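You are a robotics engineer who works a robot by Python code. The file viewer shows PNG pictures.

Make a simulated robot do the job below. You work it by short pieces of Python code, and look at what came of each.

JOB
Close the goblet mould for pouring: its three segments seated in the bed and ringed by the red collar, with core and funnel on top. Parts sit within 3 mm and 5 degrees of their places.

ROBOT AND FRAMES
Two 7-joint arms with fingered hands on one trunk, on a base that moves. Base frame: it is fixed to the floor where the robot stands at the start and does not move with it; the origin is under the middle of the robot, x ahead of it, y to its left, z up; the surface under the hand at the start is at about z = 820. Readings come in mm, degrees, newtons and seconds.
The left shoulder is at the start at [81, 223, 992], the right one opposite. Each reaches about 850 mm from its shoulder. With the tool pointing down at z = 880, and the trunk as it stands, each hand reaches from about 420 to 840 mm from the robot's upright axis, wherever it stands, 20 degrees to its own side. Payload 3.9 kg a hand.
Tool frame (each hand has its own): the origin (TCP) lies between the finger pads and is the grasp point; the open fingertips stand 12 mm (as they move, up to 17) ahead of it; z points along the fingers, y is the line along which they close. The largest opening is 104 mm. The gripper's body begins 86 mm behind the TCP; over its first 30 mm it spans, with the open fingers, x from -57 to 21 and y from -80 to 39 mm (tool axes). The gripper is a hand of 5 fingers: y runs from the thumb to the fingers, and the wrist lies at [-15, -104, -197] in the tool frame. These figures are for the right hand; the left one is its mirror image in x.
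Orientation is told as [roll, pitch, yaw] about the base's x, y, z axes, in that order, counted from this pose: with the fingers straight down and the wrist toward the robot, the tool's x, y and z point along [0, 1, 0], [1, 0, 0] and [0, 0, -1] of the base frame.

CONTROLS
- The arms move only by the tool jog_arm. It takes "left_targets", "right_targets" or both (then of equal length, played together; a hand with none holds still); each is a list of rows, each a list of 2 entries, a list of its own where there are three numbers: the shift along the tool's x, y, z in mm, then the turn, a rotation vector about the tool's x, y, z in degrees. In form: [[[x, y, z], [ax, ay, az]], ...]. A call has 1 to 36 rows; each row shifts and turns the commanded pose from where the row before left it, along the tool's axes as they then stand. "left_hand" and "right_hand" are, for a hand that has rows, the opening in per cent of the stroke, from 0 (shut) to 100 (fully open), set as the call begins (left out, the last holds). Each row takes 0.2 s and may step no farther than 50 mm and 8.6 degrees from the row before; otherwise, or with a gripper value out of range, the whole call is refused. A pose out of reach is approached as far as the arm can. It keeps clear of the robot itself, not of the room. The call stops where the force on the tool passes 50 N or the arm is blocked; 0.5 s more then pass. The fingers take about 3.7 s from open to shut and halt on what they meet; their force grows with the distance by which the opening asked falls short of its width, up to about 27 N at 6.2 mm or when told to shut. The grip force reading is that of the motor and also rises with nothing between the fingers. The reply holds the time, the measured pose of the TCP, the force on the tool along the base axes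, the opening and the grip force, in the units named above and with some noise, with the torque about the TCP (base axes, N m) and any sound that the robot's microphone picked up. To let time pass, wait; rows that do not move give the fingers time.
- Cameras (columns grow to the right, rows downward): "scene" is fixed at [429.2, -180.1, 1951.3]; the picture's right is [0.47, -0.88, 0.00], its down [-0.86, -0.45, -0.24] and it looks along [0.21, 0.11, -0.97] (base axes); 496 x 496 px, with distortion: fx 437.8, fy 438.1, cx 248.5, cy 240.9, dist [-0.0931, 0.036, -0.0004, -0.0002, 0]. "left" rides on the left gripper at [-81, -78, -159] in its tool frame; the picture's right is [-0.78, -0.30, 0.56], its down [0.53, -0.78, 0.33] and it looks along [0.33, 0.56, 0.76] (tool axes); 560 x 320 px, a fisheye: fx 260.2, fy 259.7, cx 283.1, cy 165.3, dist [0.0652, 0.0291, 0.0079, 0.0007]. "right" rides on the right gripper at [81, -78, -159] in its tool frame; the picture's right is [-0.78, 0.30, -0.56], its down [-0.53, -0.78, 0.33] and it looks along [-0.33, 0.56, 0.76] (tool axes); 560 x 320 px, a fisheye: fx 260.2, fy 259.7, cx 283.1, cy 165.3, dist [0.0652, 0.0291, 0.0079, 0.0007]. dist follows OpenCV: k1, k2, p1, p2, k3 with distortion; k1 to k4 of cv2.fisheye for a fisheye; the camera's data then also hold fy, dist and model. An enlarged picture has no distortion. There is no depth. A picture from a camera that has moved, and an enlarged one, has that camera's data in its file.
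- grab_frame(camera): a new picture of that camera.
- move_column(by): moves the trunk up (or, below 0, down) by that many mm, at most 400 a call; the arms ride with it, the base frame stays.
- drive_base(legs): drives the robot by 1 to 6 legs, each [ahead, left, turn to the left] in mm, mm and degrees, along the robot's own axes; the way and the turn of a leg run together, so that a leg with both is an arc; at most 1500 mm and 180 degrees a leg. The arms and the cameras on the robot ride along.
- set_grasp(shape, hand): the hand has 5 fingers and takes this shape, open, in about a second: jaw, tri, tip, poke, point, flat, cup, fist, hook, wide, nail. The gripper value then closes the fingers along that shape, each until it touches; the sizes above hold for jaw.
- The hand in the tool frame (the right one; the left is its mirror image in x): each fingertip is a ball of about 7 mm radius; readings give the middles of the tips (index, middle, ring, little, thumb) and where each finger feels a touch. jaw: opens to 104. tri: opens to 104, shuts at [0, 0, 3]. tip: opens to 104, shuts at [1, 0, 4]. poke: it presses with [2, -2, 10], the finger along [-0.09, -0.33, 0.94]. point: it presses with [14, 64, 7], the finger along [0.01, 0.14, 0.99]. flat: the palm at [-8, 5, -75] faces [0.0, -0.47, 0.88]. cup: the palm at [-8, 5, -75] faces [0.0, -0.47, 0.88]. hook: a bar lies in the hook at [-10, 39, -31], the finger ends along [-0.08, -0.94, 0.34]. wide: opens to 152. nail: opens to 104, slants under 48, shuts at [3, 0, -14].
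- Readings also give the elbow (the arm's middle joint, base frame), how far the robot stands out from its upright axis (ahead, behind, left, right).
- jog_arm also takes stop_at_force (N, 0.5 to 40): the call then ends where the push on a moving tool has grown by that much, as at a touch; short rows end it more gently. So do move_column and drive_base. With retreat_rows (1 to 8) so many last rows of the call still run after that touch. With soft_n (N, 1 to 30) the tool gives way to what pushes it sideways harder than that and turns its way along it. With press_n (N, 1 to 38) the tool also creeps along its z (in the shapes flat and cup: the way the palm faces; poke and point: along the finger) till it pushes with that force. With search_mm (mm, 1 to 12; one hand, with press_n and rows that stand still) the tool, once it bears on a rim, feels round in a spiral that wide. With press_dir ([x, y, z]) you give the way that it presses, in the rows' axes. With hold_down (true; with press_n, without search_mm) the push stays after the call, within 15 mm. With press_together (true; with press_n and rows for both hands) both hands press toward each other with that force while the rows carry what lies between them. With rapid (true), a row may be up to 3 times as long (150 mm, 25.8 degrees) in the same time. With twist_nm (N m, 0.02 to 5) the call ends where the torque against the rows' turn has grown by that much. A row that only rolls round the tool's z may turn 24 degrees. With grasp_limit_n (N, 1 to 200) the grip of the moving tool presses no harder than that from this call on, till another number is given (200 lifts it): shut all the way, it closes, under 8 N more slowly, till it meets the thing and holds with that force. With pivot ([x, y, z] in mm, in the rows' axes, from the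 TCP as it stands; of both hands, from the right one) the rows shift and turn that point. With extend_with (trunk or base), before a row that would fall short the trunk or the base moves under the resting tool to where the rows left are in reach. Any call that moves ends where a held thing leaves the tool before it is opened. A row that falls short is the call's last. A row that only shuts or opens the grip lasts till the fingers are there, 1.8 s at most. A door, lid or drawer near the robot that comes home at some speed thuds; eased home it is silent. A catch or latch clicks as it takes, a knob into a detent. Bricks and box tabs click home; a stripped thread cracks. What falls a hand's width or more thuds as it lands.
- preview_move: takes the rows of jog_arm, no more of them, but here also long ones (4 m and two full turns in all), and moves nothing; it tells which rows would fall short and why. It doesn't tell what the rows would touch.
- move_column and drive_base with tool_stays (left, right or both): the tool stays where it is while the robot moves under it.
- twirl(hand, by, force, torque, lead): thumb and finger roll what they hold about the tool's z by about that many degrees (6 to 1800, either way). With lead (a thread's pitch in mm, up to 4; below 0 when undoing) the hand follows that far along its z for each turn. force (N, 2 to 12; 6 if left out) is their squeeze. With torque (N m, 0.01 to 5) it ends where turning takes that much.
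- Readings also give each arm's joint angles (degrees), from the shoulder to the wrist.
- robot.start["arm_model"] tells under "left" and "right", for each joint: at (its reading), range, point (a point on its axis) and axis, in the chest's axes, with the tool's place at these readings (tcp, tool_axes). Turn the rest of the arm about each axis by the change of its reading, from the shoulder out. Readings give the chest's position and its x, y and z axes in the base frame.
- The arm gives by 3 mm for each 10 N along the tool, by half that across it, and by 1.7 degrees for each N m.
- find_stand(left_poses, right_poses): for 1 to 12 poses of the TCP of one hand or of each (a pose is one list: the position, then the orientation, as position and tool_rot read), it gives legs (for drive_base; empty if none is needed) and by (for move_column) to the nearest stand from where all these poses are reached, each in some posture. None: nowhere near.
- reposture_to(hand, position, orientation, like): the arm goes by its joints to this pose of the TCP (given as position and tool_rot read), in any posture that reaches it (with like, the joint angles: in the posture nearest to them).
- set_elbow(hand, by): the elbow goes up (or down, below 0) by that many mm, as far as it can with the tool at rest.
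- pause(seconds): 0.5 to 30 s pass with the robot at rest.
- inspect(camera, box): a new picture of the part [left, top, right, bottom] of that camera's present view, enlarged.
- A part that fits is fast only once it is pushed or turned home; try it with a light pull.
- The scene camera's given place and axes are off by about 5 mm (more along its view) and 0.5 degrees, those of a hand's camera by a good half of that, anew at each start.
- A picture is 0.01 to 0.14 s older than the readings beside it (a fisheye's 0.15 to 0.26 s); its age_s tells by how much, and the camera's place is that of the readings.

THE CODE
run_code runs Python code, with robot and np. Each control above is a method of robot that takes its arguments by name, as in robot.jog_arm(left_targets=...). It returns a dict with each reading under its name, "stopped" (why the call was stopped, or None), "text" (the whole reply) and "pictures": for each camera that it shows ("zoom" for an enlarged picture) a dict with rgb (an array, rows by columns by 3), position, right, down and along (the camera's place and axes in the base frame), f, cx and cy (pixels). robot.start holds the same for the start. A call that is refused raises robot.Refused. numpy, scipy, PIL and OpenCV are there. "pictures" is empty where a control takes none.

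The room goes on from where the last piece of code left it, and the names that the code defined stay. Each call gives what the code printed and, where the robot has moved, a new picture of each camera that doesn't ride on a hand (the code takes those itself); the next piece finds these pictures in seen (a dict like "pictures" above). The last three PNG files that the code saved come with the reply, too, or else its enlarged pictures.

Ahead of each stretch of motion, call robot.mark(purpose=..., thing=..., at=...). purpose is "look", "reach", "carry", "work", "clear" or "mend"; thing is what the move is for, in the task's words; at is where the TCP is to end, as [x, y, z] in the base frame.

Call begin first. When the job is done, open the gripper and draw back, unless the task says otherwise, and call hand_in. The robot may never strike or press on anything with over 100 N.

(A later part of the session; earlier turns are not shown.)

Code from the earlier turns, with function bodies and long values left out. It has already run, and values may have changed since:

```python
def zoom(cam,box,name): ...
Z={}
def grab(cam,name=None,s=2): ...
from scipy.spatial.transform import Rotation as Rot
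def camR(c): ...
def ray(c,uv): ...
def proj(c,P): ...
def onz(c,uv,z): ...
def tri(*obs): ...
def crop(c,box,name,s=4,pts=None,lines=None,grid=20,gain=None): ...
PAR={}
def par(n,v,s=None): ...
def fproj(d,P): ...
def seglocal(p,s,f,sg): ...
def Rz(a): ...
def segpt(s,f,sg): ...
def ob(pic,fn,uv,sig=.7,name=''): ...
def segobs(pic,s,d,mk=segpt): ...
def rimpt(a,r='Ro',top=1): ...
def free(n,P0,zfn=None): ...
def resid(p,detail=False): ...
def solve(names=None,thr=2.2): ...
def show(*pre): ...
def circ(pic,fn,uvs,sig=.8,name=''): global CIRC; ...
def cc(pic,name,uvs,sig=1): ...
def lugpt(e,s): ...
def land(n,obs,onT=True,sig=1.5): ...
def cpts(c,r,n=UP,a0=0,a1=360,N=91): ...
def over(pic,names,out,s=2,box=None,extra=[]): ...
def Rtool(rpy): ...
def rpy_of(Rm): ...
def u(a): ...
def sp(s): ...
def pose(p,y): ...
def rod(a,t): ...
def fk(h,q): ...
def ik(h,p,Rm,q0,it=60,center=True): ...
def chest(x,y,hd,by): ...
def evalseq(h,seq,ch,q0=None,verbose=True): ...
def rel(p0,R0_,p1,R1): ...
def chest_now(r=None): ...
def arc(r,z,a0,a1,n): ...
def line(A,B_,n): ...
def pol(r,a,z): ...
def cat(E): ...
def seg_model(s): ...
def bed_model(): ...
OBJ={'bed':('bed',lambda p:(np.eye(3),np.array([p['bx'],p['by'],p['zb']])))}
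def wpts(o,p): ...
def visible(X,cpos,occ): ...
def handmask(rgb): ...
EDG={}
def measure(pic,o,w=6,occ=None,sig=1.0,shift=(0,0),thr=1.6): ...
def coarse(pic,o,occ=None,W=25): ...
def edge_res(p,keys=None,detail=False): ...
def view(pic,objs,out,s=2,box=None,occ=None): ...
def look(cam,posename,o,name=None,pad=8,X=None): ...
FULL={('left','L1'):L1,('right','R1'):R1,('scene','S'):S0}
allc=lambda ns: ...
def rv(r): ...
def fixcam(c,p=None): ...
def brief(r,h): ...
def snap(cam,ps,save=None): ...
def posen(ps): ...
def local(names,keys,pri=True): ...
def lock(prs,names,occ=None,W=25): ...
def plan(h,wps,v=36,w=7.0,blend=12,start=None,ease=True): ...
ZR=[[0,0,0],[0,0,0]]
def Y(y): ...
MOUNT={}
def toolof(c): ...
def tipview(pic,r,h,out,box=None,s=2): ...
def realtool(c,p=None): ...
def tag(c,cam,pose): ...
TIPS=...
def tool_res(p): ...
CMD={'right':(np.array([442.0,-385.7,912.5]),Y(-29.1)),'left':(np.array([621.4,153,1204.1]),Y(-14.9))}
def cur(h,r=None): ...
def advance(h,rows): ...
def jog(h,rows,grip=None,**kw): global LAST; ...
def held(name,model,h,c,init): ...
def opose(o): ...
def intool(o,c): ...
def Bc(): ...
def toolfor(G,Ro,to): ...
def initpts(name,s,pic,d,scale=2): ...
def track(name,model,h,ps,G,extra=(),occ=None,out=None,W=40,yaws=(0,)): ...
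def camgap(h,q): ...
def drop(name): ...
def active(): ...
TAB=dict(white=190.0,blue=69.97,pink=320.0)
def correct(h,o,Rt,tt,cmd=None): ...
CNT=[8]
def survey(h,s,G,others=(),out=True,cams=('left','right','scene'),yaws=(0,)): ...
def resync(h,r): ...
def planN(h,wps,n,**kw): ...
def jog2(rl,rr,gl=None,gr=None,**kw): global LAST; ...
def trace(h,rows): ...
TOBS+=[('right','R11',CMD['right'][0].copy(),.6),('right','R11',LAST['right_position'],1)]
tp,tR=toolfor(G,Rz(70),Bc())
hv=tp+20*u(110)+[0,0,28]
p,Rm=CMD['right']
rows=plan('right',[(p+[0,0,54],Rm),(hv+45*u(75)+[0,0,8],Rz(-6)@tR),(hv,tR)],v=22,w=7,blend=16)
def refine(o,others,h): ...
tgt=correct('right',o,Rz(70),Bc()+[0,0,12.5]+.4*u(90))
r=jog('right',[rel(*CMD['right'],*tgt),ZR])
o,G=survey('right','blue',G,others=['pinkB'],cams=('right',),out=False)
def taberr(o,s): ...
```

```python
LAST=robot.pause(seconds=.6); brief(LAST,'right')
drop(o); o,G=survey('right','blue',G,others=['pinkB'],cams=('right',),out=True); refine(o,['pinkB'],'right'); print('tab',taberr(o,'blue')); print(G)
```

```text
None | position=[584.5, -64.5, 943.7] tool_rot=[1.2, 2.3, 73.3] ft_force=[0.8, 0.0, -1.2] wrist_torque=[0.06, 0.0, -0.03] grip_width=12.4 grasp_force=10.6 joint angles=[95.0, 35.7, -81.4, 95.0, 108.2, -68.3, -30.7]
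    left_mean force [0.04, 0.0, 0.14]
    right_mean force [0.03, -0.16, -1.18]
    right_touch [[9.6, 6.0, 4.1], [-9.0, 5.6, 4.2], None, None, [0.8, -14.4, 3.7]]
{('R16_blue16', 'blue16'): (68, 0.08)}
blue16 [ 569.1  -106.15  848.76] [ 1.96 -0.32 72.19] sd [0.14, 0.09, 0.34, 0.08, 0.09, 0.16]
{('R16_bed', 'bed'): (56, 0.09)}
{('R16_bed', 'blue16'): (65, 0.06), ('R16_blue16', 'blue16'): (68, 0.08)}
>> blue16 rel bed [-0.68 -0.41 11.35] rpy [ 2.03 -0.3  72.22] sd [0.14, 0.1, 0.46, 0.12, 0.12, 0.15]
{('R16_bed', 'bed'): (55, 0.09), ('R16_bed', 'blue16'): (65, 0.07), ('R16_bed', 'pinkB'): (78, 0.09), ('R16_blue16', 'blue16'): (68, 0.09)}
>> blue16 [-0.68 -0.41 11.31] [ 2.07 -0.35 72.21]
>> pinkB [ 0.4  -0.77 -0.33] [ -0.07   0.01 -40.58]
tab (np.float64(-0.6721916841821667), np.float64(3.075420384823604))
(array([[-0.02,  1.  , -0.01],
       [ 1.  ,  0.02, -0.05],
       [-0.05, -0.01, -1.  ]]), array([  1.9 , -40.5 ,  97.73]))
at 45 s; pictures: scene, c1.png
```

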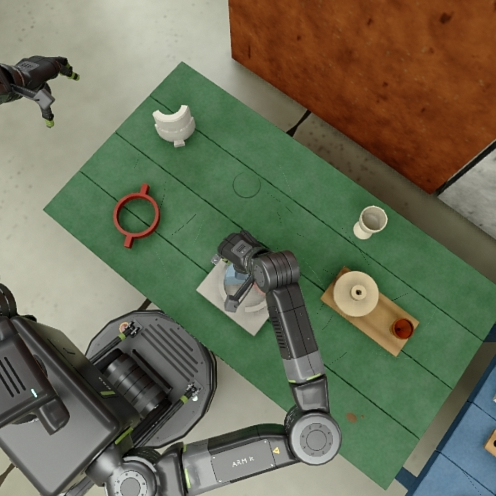

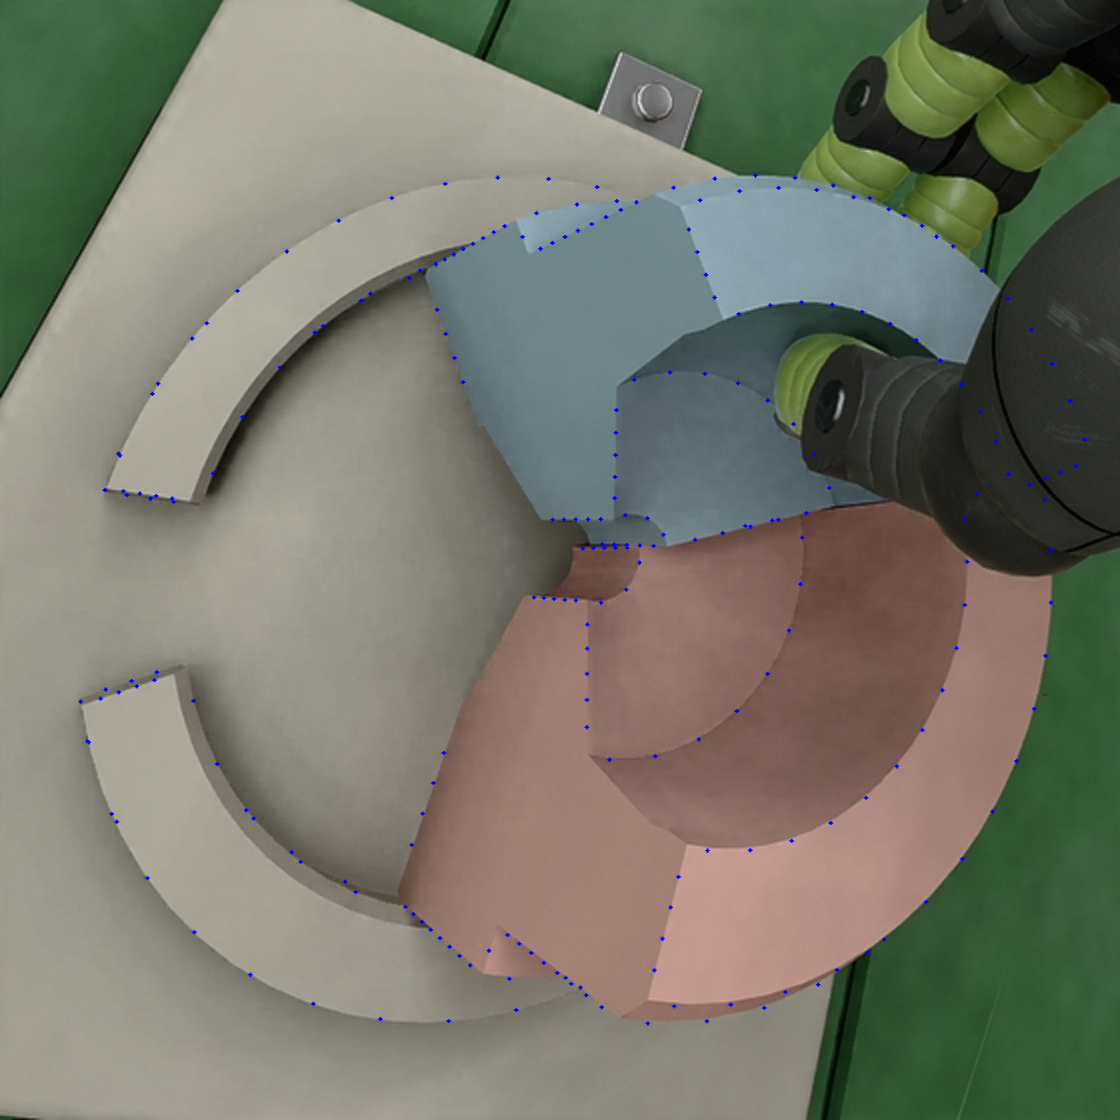

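```python
tg=correct('right',o,Rz(70),Bc()+[0,0,14]+.5*u(100)); p,Rm=CMD['right']; print(tg[0]-p)
D=Rot.from_matrix(tg[1]@Rm.T).as_rotvec()
tg=(p+[1.8,.9,2.0],Rot.from_rotvec(D*.6).as_matrix()@Rm)
r=jog('right',[rel(p,Rm,*tg),ZR,ZR,ZR])
drop(o); o,G=survey('right','blue',G,others=['pinkB'],cams=('right',),out=True); refine(o,['pinkB'],'right'); print('tab',taberr(o,'blue')); print(G)
```

```text
[-0.84  1.89  2.51]
None | position=[588.0, -63.7, 945.9] tool_rot=[-0.4, 2.5, 71.9] ft_force=[0.6, 0.7, -1.5] wrist_torque=[0.08, 0.02, 0.01] grip_width=12.5 grasp_force=11.3 joint angles=[95.5, 36.1, -81.7, 96.6, 106.1, -67.0, -28.5]
    left_mean force [-0.2, 0.07, -0.36]
    right_mean force [0.12, 0.76, -2.36]
    right_touch [[9.2, 6.2, 4.5], [-9.3, 6.3, 3.9], None, None, [-0.5, -13.4, 3.2]]
    right joints allow a turn about the tool's z of [210.0, -140.0]
    cmd [588.03 -62.69 946.22] [-0.27  2.34 71.88] t 46.2
{('R17_blue17', 'blue17'): (66, 0.08)}
blue17 [ 571.77 -104.8   849.79] [ 0.8  -0.42 70.7 ] sd [0.15, 0.09, 0.35, 0.08, 0.09, 0.16]
{('R17_bed', 'bed'): (60, 0.11)}
{('R17_bed', 'blue17'): (66, 0.07), ('R17_blue17', 'blue17'): (66, 0.09)}
>> blue17 rel bed [ 1.79  0.08 12.62] rpy [ 0.86 -0.37 70.67] sd [0.14, 0.1, 0.49, 0.12, 0.12, 0.15]
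{('R17_bed', 'bed'): (59, 0.12), ('R17_bed', 'blue17'): (66, 0.07), ('R17_bed', 'pinkB'): (77, 0.09), ('R17_blue17', 'blue17'): (66, 0.08)}
>> blue17 [ 1.78  0.08 12.7 ] [ 0.86 -0.42 70.67]
>> pinkB [ 0.39 -0.75 -0.33] [ -0.07   0.01 -40.51]
tab (np.float64(0.6789536270707259), np.float64(-0.842114376890848))
(array([[-0.02,  1.  , -0.02],
       [ 1.  ,  0.02, -0.05],
       [-0.05, -0.02, -1.  ]]), array([  2.75, -39.98,  98.12]))
at 46 s; pictures: scene, c1.png
```

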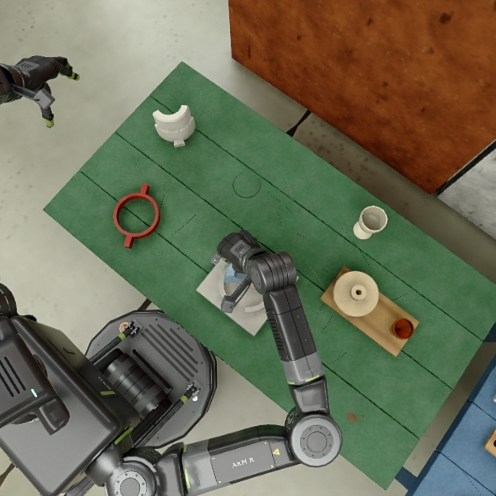

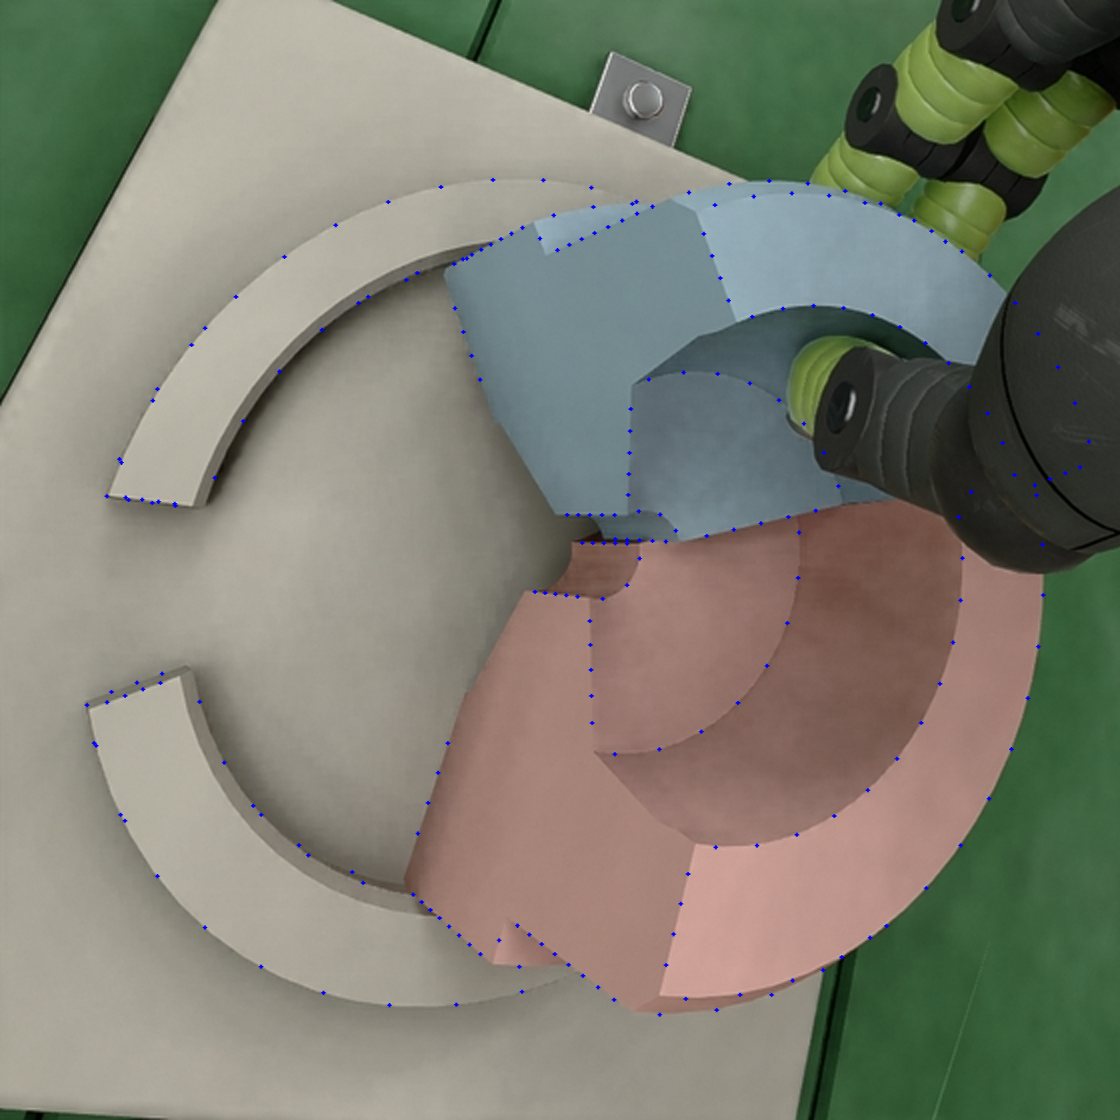

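```python
t1=correct('right',o,Rz(70.2),Bc()+[.5,.2,11]); print(t1[0]-CMD['right'][0]); t2=(t1[0]+[-.4,0,-12.2],t1[1])
rows=[rel(*CMD['right'],*t1)]+plan('right',[t2],v=2.5,start=t1,ease=False)
r=jog('right',rows+[ZR,ZR],stop_at_force=4)
if r['stopped']: resync('right',r)
drop(o); o,G=survey('right','blue',G,others=['pinkB'],cams=('right',),out=True); refine(o,['pinkB'],'right'); print('tab',taberr(o,'blue')); print(G)
```

```text
[-2.06  1.13 -2.01]
None | position=[584.8, -61.9, 931.4] tool_rot=[-1.2, 3.2, 71.3] ft_force=[-0.9, -0.6, -1.1] wrist_torque=[0.09, 0.03, -0.06] grip_width=12.4 grasp_force=10.7 joint angles=[94.6, 36.3, -82.6, 98.1, 103.7, -65.6, -27.1]
    left_mean force [-0.23, 0.14, -0.22]
    right_mean force [0.48, -0.58, -1.26]
    right_touch [[9.0, 5.9, 4.0], [-7.3, 5.4, 4.3], None, None, [0.2, -13.7, 3.7]]
    right joints allow a turn about the tool's z of [190.0, -140.0]
    cmd [585.57 -61.56 932.  ] [-1.13  2.78 71.37] t 48.0
{('R18_blue18', 'blue18'): (63, 0.06)}
blue18 [ 571.32 -105.39  837.77] [-0.52  0.39 71.  ] sd [0.17, 0.1, 0.36, 0.09, 0.09, 0.16]
{('R18_bed', 'bed'): (59, 0.1)}
{('R18_bed', 'blue18'): (66, 0.1), ('R18_blue18', 'blue18'): (63, 0.08)}
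>> blue18 rel bed [ 1.27 -0.84  0.41] rpy [-0.45  0.45 71.08] sd [0.15, 0.1, 0.46, 0.12, 0.12, 0.15]
{('R18_bed', 'bed'): (59, 0.09), ('R18_bed', 'blue18'): (66, 0.1), ('R18_bed', 'pinkB'): (82, 0.08), ('R18_blue18', 'blue18'): (63, 0.08)}
>> blue18 [ 1.27 -0.83  0.41] [-0.43  0.45 71.08]
>> pinkB [ 0.36 -0.8  -0.33] [ -0.07   0.01 -40.56]
tab (np.float64(-0.36447961603080614), np.float64(-0.2021073297241762))
(array([[-0.01,  1.  , -0.01],
       [ 1.  ,  0.01, -0.05],
       [-0.05, -0.01, -1.  ]]), array([  1.22, -40.57,  97.74]))
at 48 s; pictures: scene, c1.png
```

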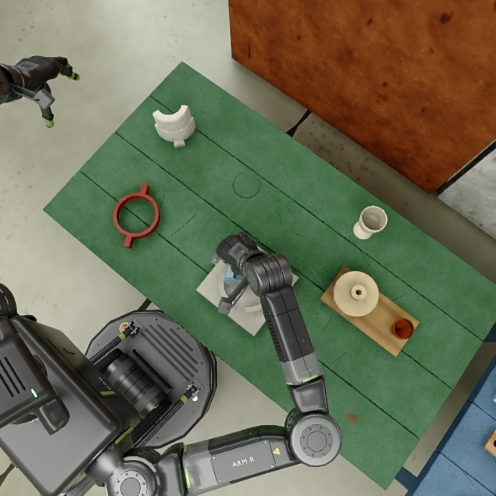

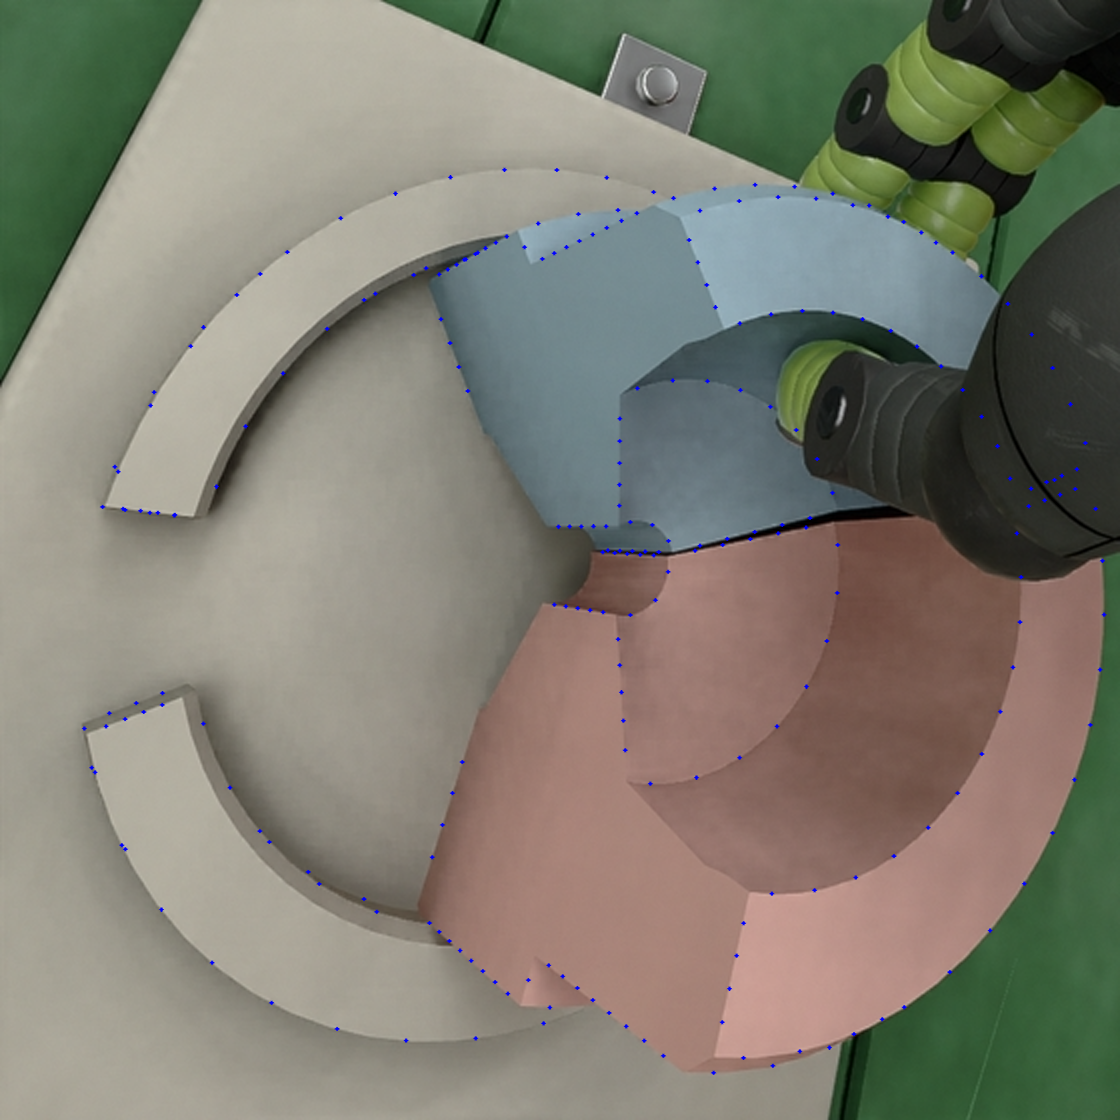

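```python
held('blueB','blue','right',None,(Rz(71),Bc()+[1.2,-.8,-.33])); drop(o)
robot.mark(purpose='clear',thing='blue mould segment',at=[586,-62,990])
r=jog('right',[ZR],grip=38)
solve(active()); show('zt','zb','bx','by','right','left','white','col','core','fun')
gw=sp('white')+40.4*u(PAR['white_ph'])+[0,0,PAR['H']-14.5]; yw=PAR['white_ph']+180; print(gw,yw)
p,Rm=CMD['right']
park=(np.array([PAR['core_x'],PAR['core_y'],990]),Y(60))
def fakecam(h,pose):
    c=dict(FULL[(h,h[0].upper()+'1')]); c['position']=pose[0]+pose[1]@MOUNT[h][0]; c['right'],c['down'],c['along']=(pose[1]@MOUNT[h][1]).T; return c
print(proj(fakecam('right',park),[Bc(),Bc()+[0,0,110],Bc()+[-70,0,0],Bc()+[-60,0,140]]))
rowsR=plan('right',[(p+[0,0,62],Rm),park],v=26,blend=18)
rowsL=plan('left',[(gw+[0,0,70],Y(yw)),(gw+[0,0,0],Y(yw))],v=24,blend=18)
n=max(len(rowsL),len(rowsR)); print(len(rowsL),len(rowsR))
print(robot.preview_move(right_targets=rowsR+[ZR]*(n-len(rowsR)),left_targets=rowsL+[ZR]*(n-len(rowsL)))['text'])
```

```text
None | position=[585.6, -61.9, 930.2] tool_rot=[-1.2, 3.2, 71.3] ft_force=[-0.7, -1.4, -0.2] wrist_torque=[0.0, 0.01, -0.02] grip_width=37.6 grasp_force=0.0 joint angles=[94.5, 36.2, -82.6, 97.9, 103.6, -65.5, -27.1]
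    left_mean force [-0.44, -0.07, 0.25]
    right_mean force [-0.16, -0.15, 0.32]
    right joints allow a turn about the tool's z of [190.0, -140.0]
    cmd [585.57 -61.56 932.  ] [-1.13  2.78 71.37] t 49.8
cost 476.3 n 3802
  big Rcollar col_ob [ 0.3   0.98 -4.23]
left_t0=-0.21(0.69), left_r0=0.11(0.07), left_t1=0.30(0.66), left_r1=0.22(0.07), left_t2=-1.47(0.77), left_r2=-0.02(0.07), right_t0=-1.11(0.44), right_r0=-0.00(0.05), right_t1=-0.62(0.34), right_r1=0.12(0.05), right_t2=-7.37(0.60), right_r2=0.46(0.06), zt=820.64(0.79), white_x=880.12(0.60), white_y=293.73(0.57), white_ph=-139.80(0.08), white_h=69.52(0.10), white_th=12.06(0.05), white_to=0.02(0.12), bx=568.97(0.25), by=-105.74(0.24), zb=836.89(0.77), zboard=827.45(1.32), col_x=591.31(0.47), col_y=243.10(0.46), col_h=23.80(0.36), col_ro=60.91(0.13), col_ri=52.52(0.13), col_rb=53.32(0.30), col_ph=14.66(0.15), core_x=665.84(0.47), core_y=-356.64(0.43), core_z=886.58(1.05), core_r=55.82(0.24), core_t=9.96(0.87), fun_x=641.66(0.65), fun_y=-495.29(0.81), fun_z=889.36(2.49), fun_r=26.02(0.14), fun_ri=22.98(0.14), fun_t=12.17(0.81), fun_d=36.11(0.67), fun_hr=2.95(0.13)
[849.26 267.65 916.45] 40.195658408749864
[[144.55  56.97]
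 [161.01  -4.12]
 [ 95.42  47.52]
 [110.78 -42.88]]
16 16
every row is in reach
left fingertips at the last pose, as now bent (base frame): [[898.0, 302.0, 914.0], [888.0, 316.0, 913.0], [877.0, 329.0, 917.0], [865.0, 339.0, 936.0], [805.0, 231.0, 915.0]]
right fingertips at the last pose, as now bent (base frame): [[671.0, -329.0, 986.0], [686.0, -338.0, 985.0], [684.0, -375.0, 1047.0], [693.0, -382.0, 1053.0], [651.0, -381.0, 987.0]]
at 50 s; pictures: scene
```

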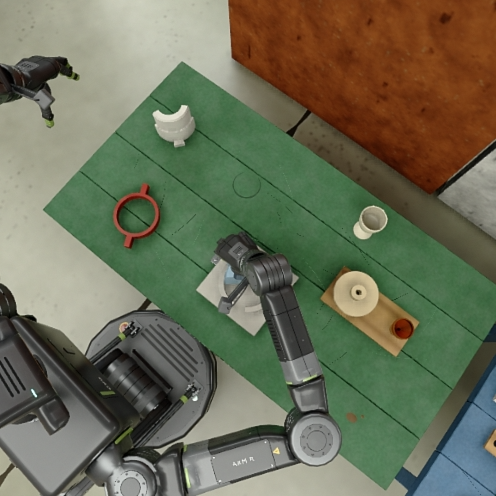

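```python
park=(np.array([PAR['core_x'],PAR['core_y']+10,1070]),Y(45))
print(proj(fakecam('right',park),[Bc(),Bc()+[0,0,110],Bc()+[-70,0,0],Bc()+[-60,0,140],Bc()+[0,60,140]]))
rowsR=plan('right',[(p+[0,0,55],Rm),park],v=26,blend=16)
robot.mark(purpose='reach',thing='white mould segment',at=[float(x) for x in gw])
r=robot.set_grasp(shape='tri',hand='left')
r=jog2(rowsL+[ZR],rowsR,gl=42); print(r['left_fingertips'])
CNT[0]=19; snap('left','L19','c3'); pic=look('left','L19','white'); lock([(pic,'white')],posen('L19')); show('L19'); view(pic,['white'],'c1')
p,Rm=realtool(Z[pic]); print(p,'target in tool',Rm.T@(gw-p))
snap('right','R19'); occ=['bed','pinkB','blueB']; X=np.concatenate([wpts(q,PAR)[0] for q in occ])
pr=look('right','R19','bed',X=X); ps_=look('scene','S','bed',name='S19',X=X)
lock([(pr,'bed')],posen('R19'),occ)
lock([(a,b) for a in(pr,ps_) for b in occ],posen('R19')+[f'{q}_{n}' for q in occ[1:] for n in('p0','p1','w2')]+['blueB_w0','blueB_w1','blueB_p2'],occ,W=6)
for q in occ[1:]: print('>>',q,opose(q)[0]-Bc(),opose(q)[1])
view(ps_,occ[1:],'c2',occ=occ)
```

```text
[[ 97.74 104.82]
 [ 96.95  58.18]
 [ 50.88 109.56]
 [ 40.79  41.98]
 [ 95.56   5.75]]
left None position=[848.4, 271.1, 917.2] tool_rot=[-0.1, -0.3, 40.2] ft_force=[-0.1, -0.6, 0.9] grip_width=44.6 grasp_force=0.0 joint angles=[98.6, 39.5, -92.3, 74.1, 54.8, -89.6, 89.7] touch=None
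    cmd [849.26 267.65 916.45] [ 0.   0.  40.2]
right None position=[663.6, -348.1, 1071.2] tool_rot=[-0.1, 0.2, 44.8] ft_force=[0.3, 0.1, 0.8] grip_width=37.6 grasp_force=0.0 joint angles=[107.5, 40.0, -76.2, 47.6, 110.4, -87.3, -47.7] touch=None
    cmd [ 665.84 -346.64 1070.  ] [ 0.  0. 45.]
[[-8.4, 29.4, 3.6], [9.2, 29.4, 2.8], [24.3, -6.4, -55.1], [37.2, -8.8, -61.5], [-0.5, -30.3, 2.9]]
{('L19_white', 'white'): (70, 0.11)}
L19_t0=0.60(0.25), L19_r0=0.06(0.08), L19_t1=-0.34(0.27), L19_r1=-0.01(0.07), L19_t2=-0.77(0.30), L19_r2=-0.01(0.06)
[847.73 269.04 917.5 ] target in tool [-2.05  0.27  1.06]
{('R19_bed', 'bed'): (89, 0.14)}
{('R19_bed', 'bed'): (89, 0.14), ('R19_bed', 'pinkB'): (97, 0.09), ('S19', 'bed'): (107, 0.14), ('S19', 'pinkB'): (116, 0.1)}
>> pinkB [ 0.33 -0.84 -0.27] [ -0.08  -0.04 -40.65]
>> blueB [-189845.21  369195.78 2609086.09] [ 22.37 -30.32 153.07]
at 55 s; pictures: scene, c3.png, c1.png, c2.png
```

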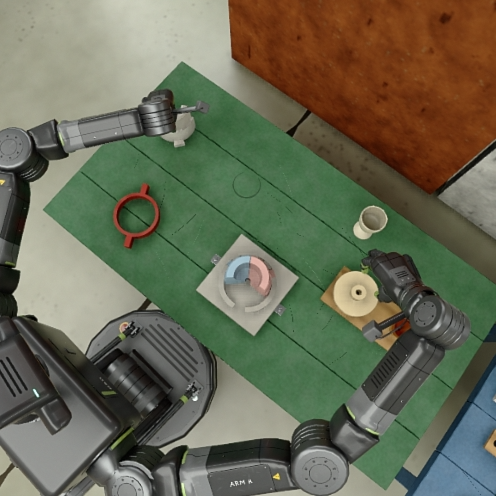

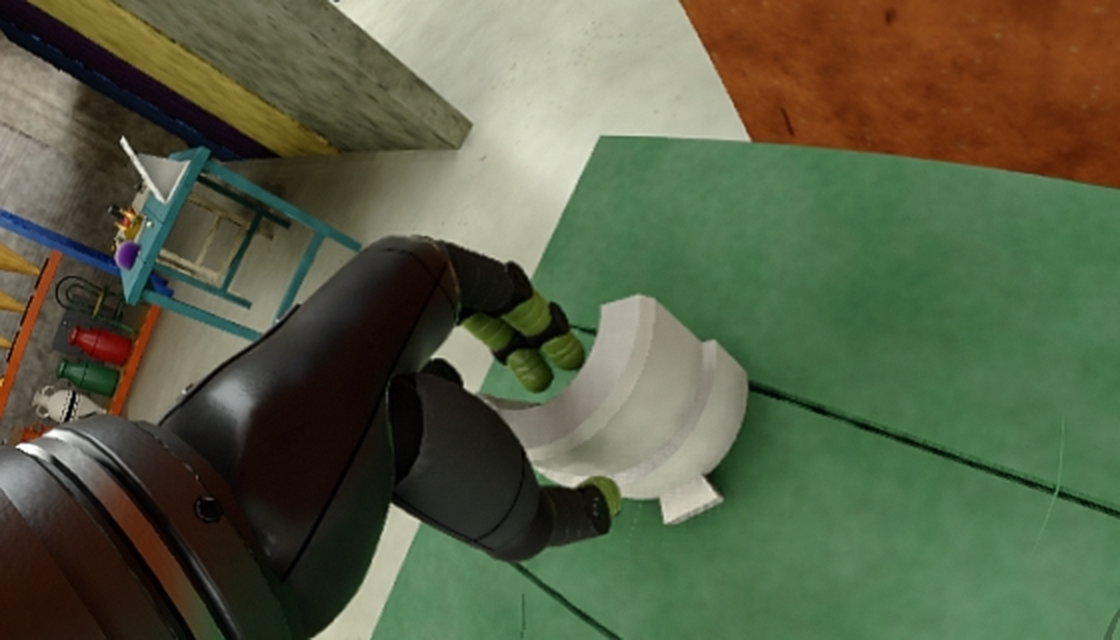

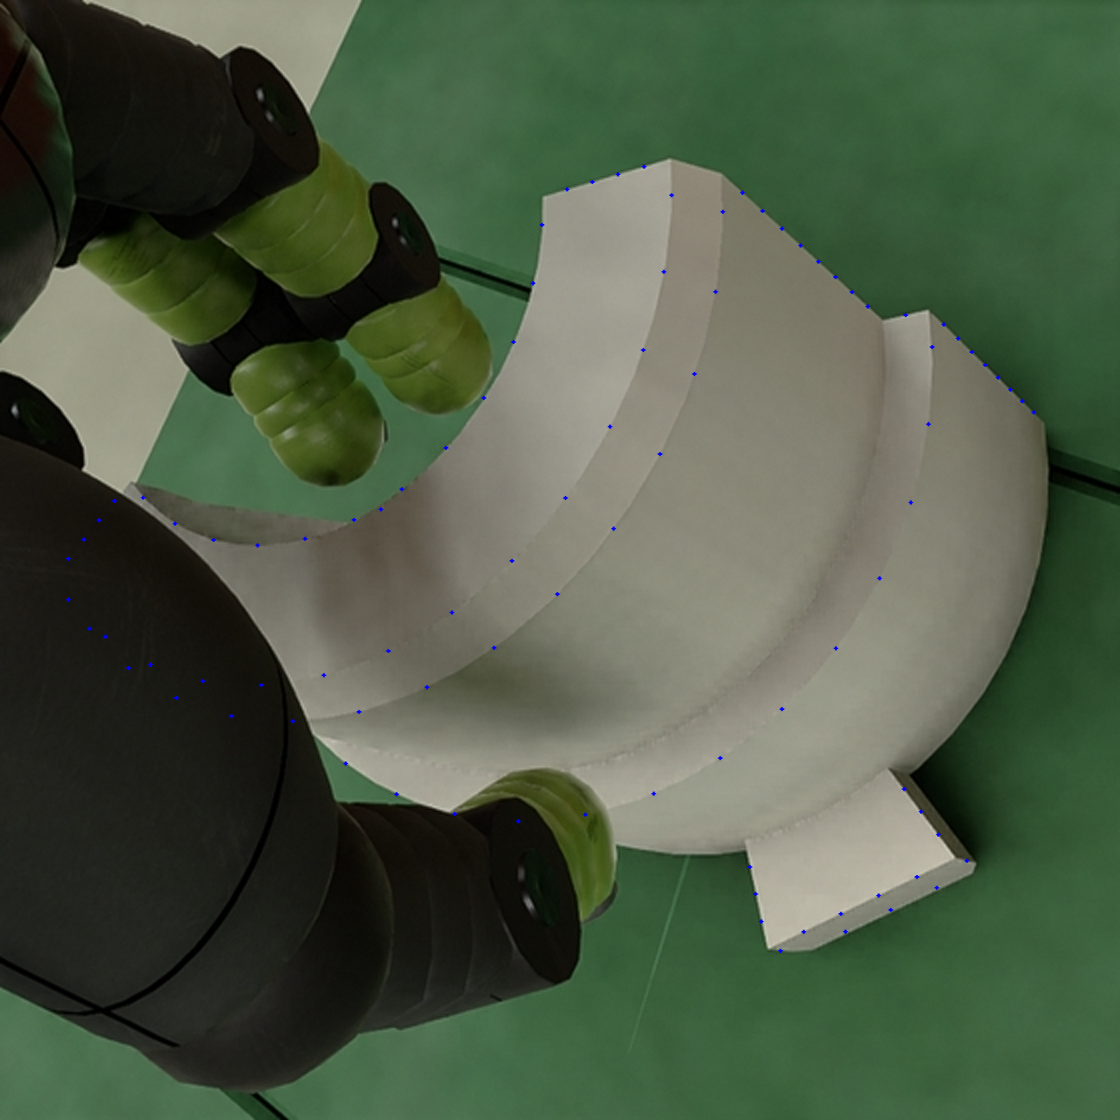

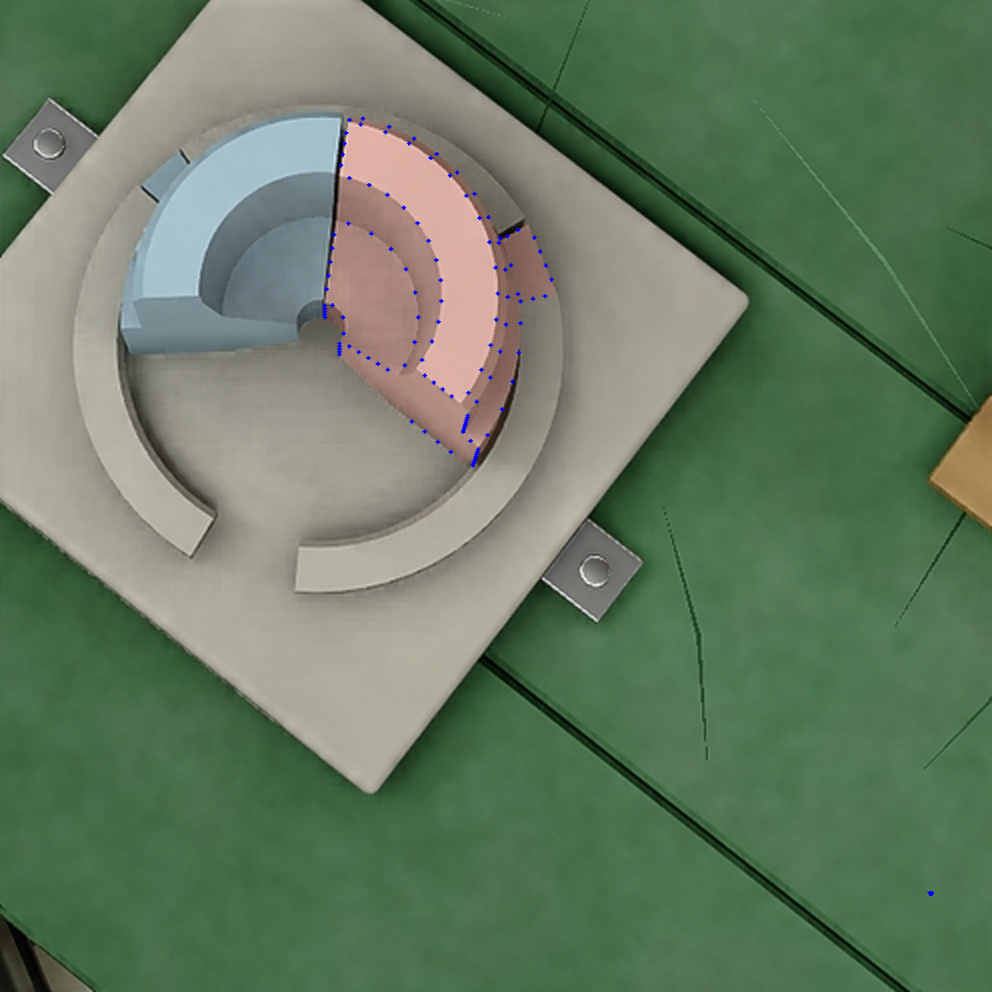

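```python
held('blueB','blue','right',None,(Rz(71),Bc()+[1.2,-.8,-.33]))
X=np.concatenate([wpts(q,PAR)[0] for q in occ])
for k in [k for k in EDG if k[0] in('R19_bed','S19')]: EDG.pop(k)
pr=look('right','R19','bed',X=X); ps_=look('scene','S','bed',name='S19',X=X)
lock([(a,b) for a in(pr,ps_) for b in occ],posen('R19')+[f'{q}_{n}' for q in occ[1:] for n in('p0','p1','w2')]+['blueB_w0','blueB_w1','blueB_p2'],occ,W=6)
for q in occ[1:]: print('>>',q,opose(q)[0]-Bc(),opose(q)[1])
view(pr,occ[1:],'c2',occ=occ)
TOBS+=[('right','R19',CMD['right'][0].copy(),1),('right','R19',LAST['right_position'],1),('left','L19',CMD['left'][0].copy(),1),('left','L19',LAST['left_position'],1)]
TIPS+=[('L19_white',[9.2,29.4,2.8],(164,216),3),('L19_white',[-8.4,29.4,3.6],(219,179),3)]
tipview('L19_white',LAST,'left','c1')
r=jog('left',[[[-1.8,0,1],[0,0,0]],ZR,ZR,ZR,ZR],grip=0,grasp_limit_n=12)
if r['left_grasp_force']<10: r=jog('left',[ZR]*3)
print(r['left_fingertips'])
snap('left','L20'); G=track('white20','white','left','L20',intool('white',FULL[('left','L20')])); print(G); drop('white20'); CNT[0]=20
```

```text
{('R19_bed', 'bed'): (75, 0.13), ('R19_bed', 'pinkB'): (96, 0.1), ('R19_bed', 'blueB'): (71, 0.07), ('S19', 'bed'): (95, 0.2), ('S19', 'pinkB'): (115, 0.08), ('S19', 'blueB'): (122, 0.12)}
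>> pinkB [ 0.3  -0.81 -0.27] [ -0.08  -0.04 -40.69]
>> blueB [ 0.89 -0.34 -0.19] [-0.02  0.03 70.52]
None | position=[850.9, 268.0, 916.5] tool_rot=[-0.1, -0.3, 40.2] ft_force=[0.1, 0.0, 0.8] wrist_torque=[0.0, 0.02, -0.01] grip_width=17.5 grasp_force=6.0 joint angles=[98.4, 39.1, -92.3, 73.5, 54.7, -89.4, 89.6]
    left_mean force [-0.1, 0.15, -0.05]
    left_touch [[-9.9, 8.8, 5.2], [10.8, 8.7, 5.0], None, None, [-0.9, -12.1, 3.0]]
    right_mean force [0.0, -0.01, -0.21]
    left joints allow a turn about the tool's z of [130.0, -50.0]
    cmd [850.42 266.28 915.45] [ 0.   0.  40.2] t 56.8
None | position=[850.7, 268.1, 916.1] tool_rot=[-0.1, -0.3, 40.2] ft_force=[-1.4, -0.5, 0.1] wrist_torque=[0.04, 0.01, 0.03] grip_width=18.0 grasp_force=9.6 joint angles=[98.4, 39.1, -92.3, 73.5, 54.7, -89.4, 89.6]
    left_mean force [-0.4, -0.09, 0.16]
    left_touch [[-9.1, 8.7, 4.1], [9.8, 10.2, 4.3], None, None, [-0.1, -11.3, 2.7]]
    right_mean force [0.0, -0.26, -0.03]
    left joints allow a turn about the tool's z of [130.0, -50.0]
    cmd [850.42 266.28 915.45] [ 0.   0.  40.2] t 58.0
[[-7.7, 14.0, 2.5], [8.7, 15.1, 3.0], [25.5, -6.0, -64.0], [36.8, -7.0, -69.2], [0.3, -16.7, 2.4]]
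{('L20_white20', 'white20'): (63, 0.08)}
white20 [879.81 294.36 819.97] [  -0.04   -0.46 -139.68] sd [0.17, 0.2, 0.46, 0.12, 0.1, 0.19]
(array([[-0.  , -1.  , -0.  ],
       [-1.  ,  0.  ,  0.01],
       [-0.01,  0.  , -1.  ]]), array([ 0.64, 39.97, 96.06]))
at 58 s; pictures: scene, c2.png, c1.png
```

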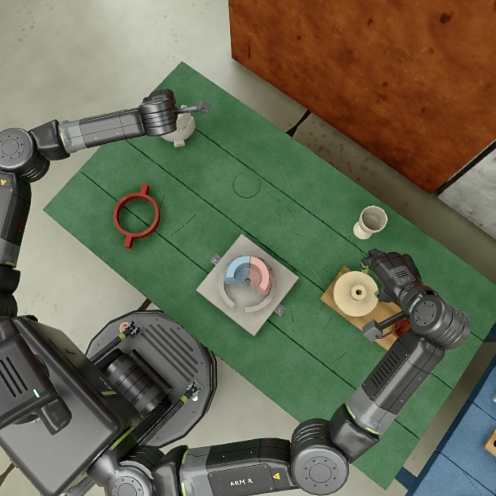

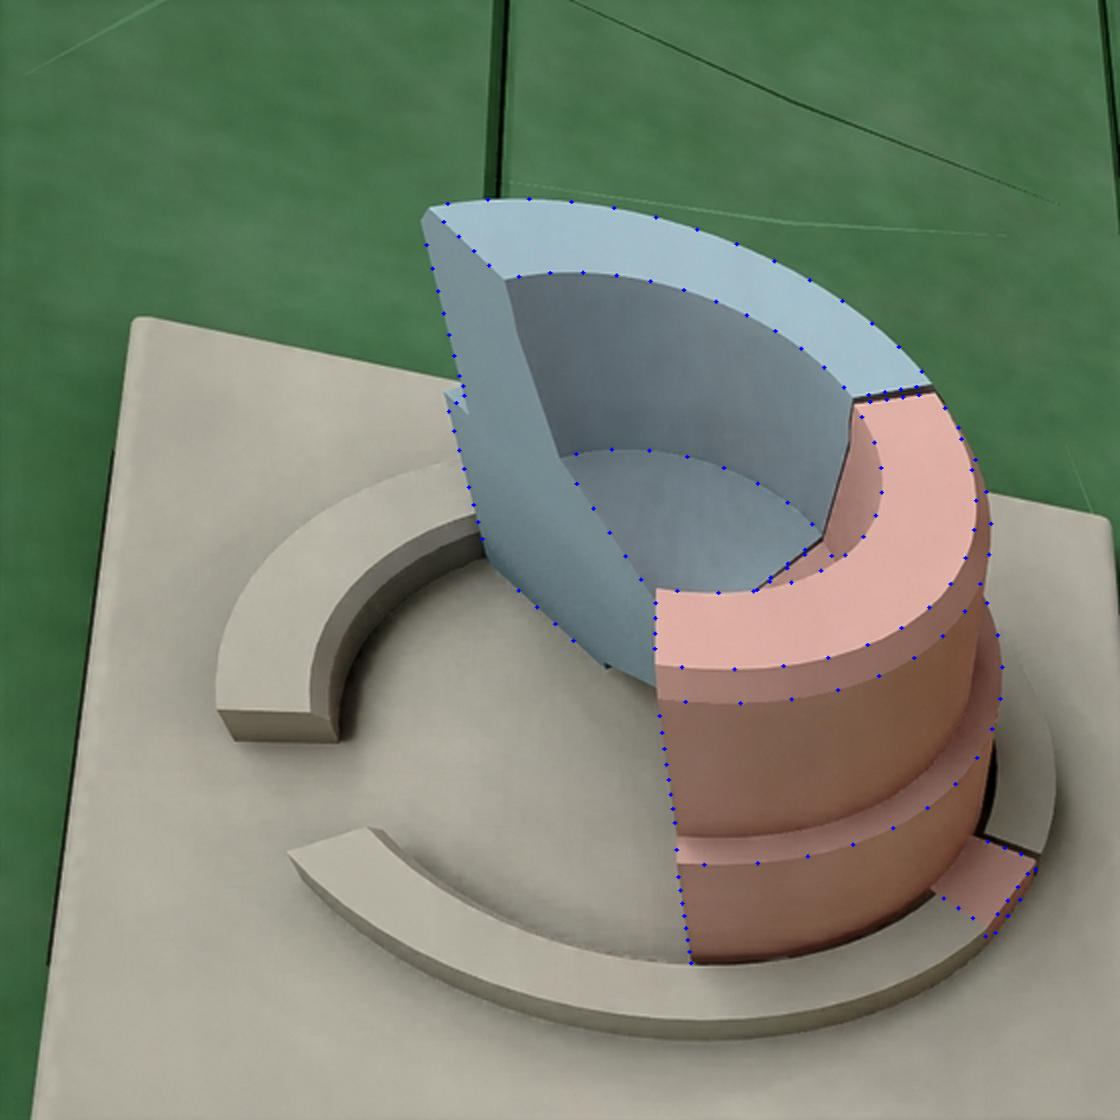

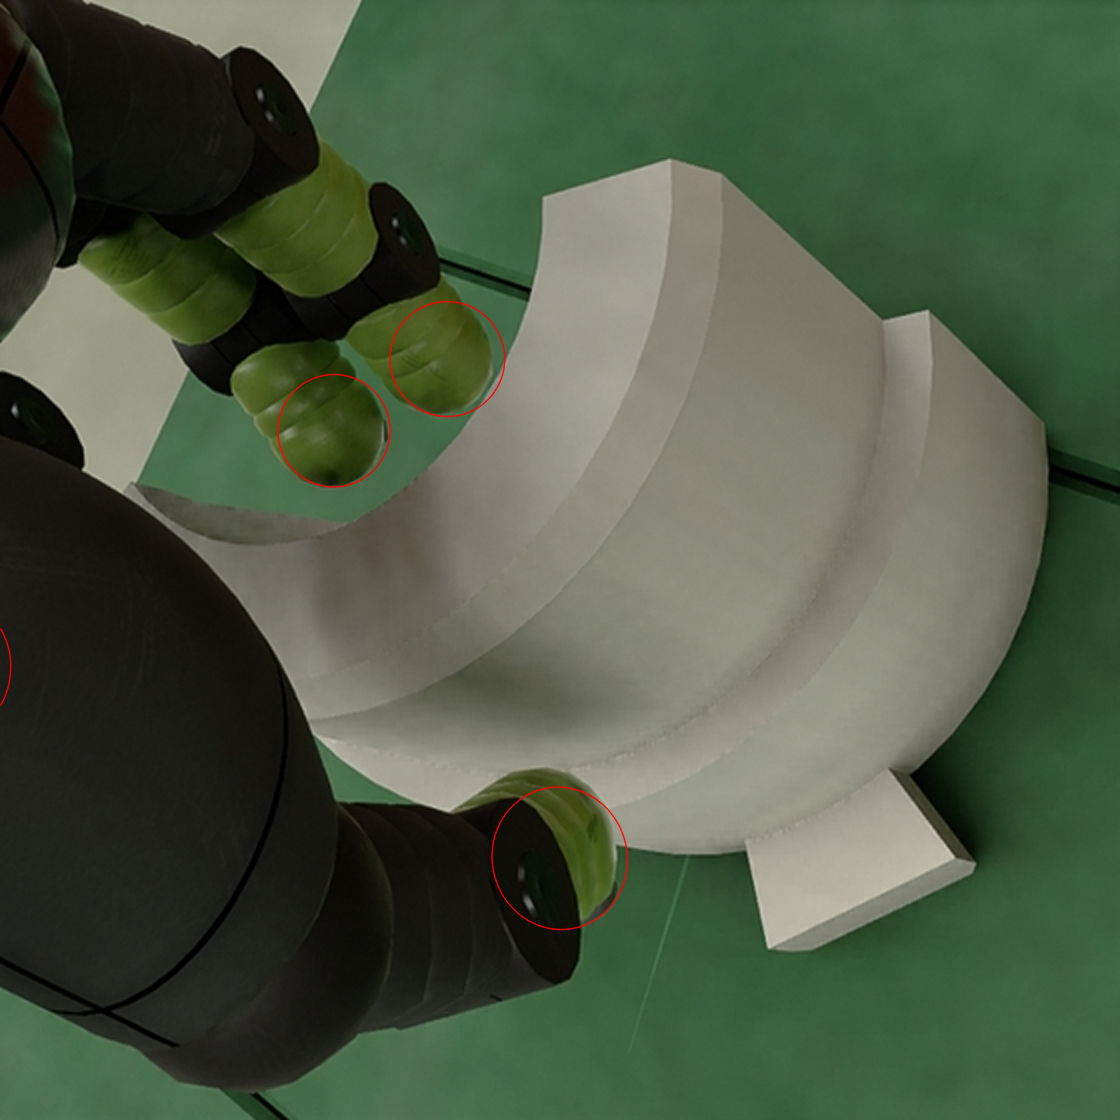

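```python
tp,tR=toolfor(G,Rz(190),Bc())
robot.mark(purpose='carry',thing='white mould segment',at=[float(x) for x in tp])
p,Rm=CMD['left']; hv=tp+26*u(190)+[0,0,28]
rows=plan('left',[(p+[0,0,60],Rm),(tp+[-52,130,40],Y(16)),(tp+[-62,25,34],tR),(hv,tR)],v=26,blend=20)
pv=robot.preview_move(left_targets=rows)['text']; print(len(rows),pv)
if pv.startswith('every'):
    r=jog('left',rows+[ZR,ZR]); print(r['left_fingertips'])
    o,G=survey('left','white',G,others=['pinkB','blueB'],cams=('left','right'),yaws=(0,-6,6)); print(G)
```

```text
28 every row is in reach
left fingertips at the last pose, as now bent (base frame): [[518.0, -121.0, 957.0], [516.0, -104.0, 956.0], [492.0, -92.0, 1024.0], [489.0, -81.0, 1029.0], [486.0, -119.0, 958.0]]
None | position=[502.6, -116.6, 960.4] tool_rot=[-0.2, -0.6, 9.7] ft_force=[0.0, 0.5, -3.9] wrist_torque=[-0.01, 0.03, -0.02] grip_width=16.2 grasp_force=12.1 joint angles=[116.2, -10.5, -96.9, 93.9, 79.1, -101.0, 126.1]
    left_mean force [0.07, 0.04, -3.1]
    left_touch [[-9.5, 8.9, 3.4], [10.7, 9.8, 4.0], None, None, [1.4, -11.9, 2.7]]
    right_mean force [-0.14, -0.15, -0.17]
    left joints allow a turn about the tool's z of [220.0, -40.0]
    cmd [ 503.02 -117.53  960.52] [-0.23 -0.61  9.87] t 64.9
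[[-8.0, 13.6, 4.1], [8.7, 15.1, 3.0], [24.8, -4.5, -65.9], [37.4, -6.2, -70.5], [1.0, -15.7, 3.1]]
{('L21_white21', 'white21'): (61, 0.11)}
white21 [ 533.62 -109.55  859.92] [  -0.77   -4.56 -170.41] sd [0.13, 0.24, 0.44, 0.12, 0.12, 0.19]
{('L21_bed', 'bed'): (22, 0.12)}
{('R21_bed', 'bed'): (43, 0.24)}
{('L21_bed', 'white21'): (61, 0.16), ('R21_bed', 'white21'): (74, 0.16), ('L21_white21', 'white21'): (61, 0.16)}
>> white21 rel bed [-34.06  -4.58  23.48] rpy [  -0.69   -4.49 -170.44] sd [0.22, 0.18, 0.44, 0.1, 0.08, 0.11]
(array([[ 0.01, -1.  , -0.02],
       [-1.  , -0.01,  0.09],
       [-0.09,  0.02, -1.  ]]), array([ 2.46, 32.85, 99.77]))
at 65 s; pictures: scene, c1.png, c2.png
```

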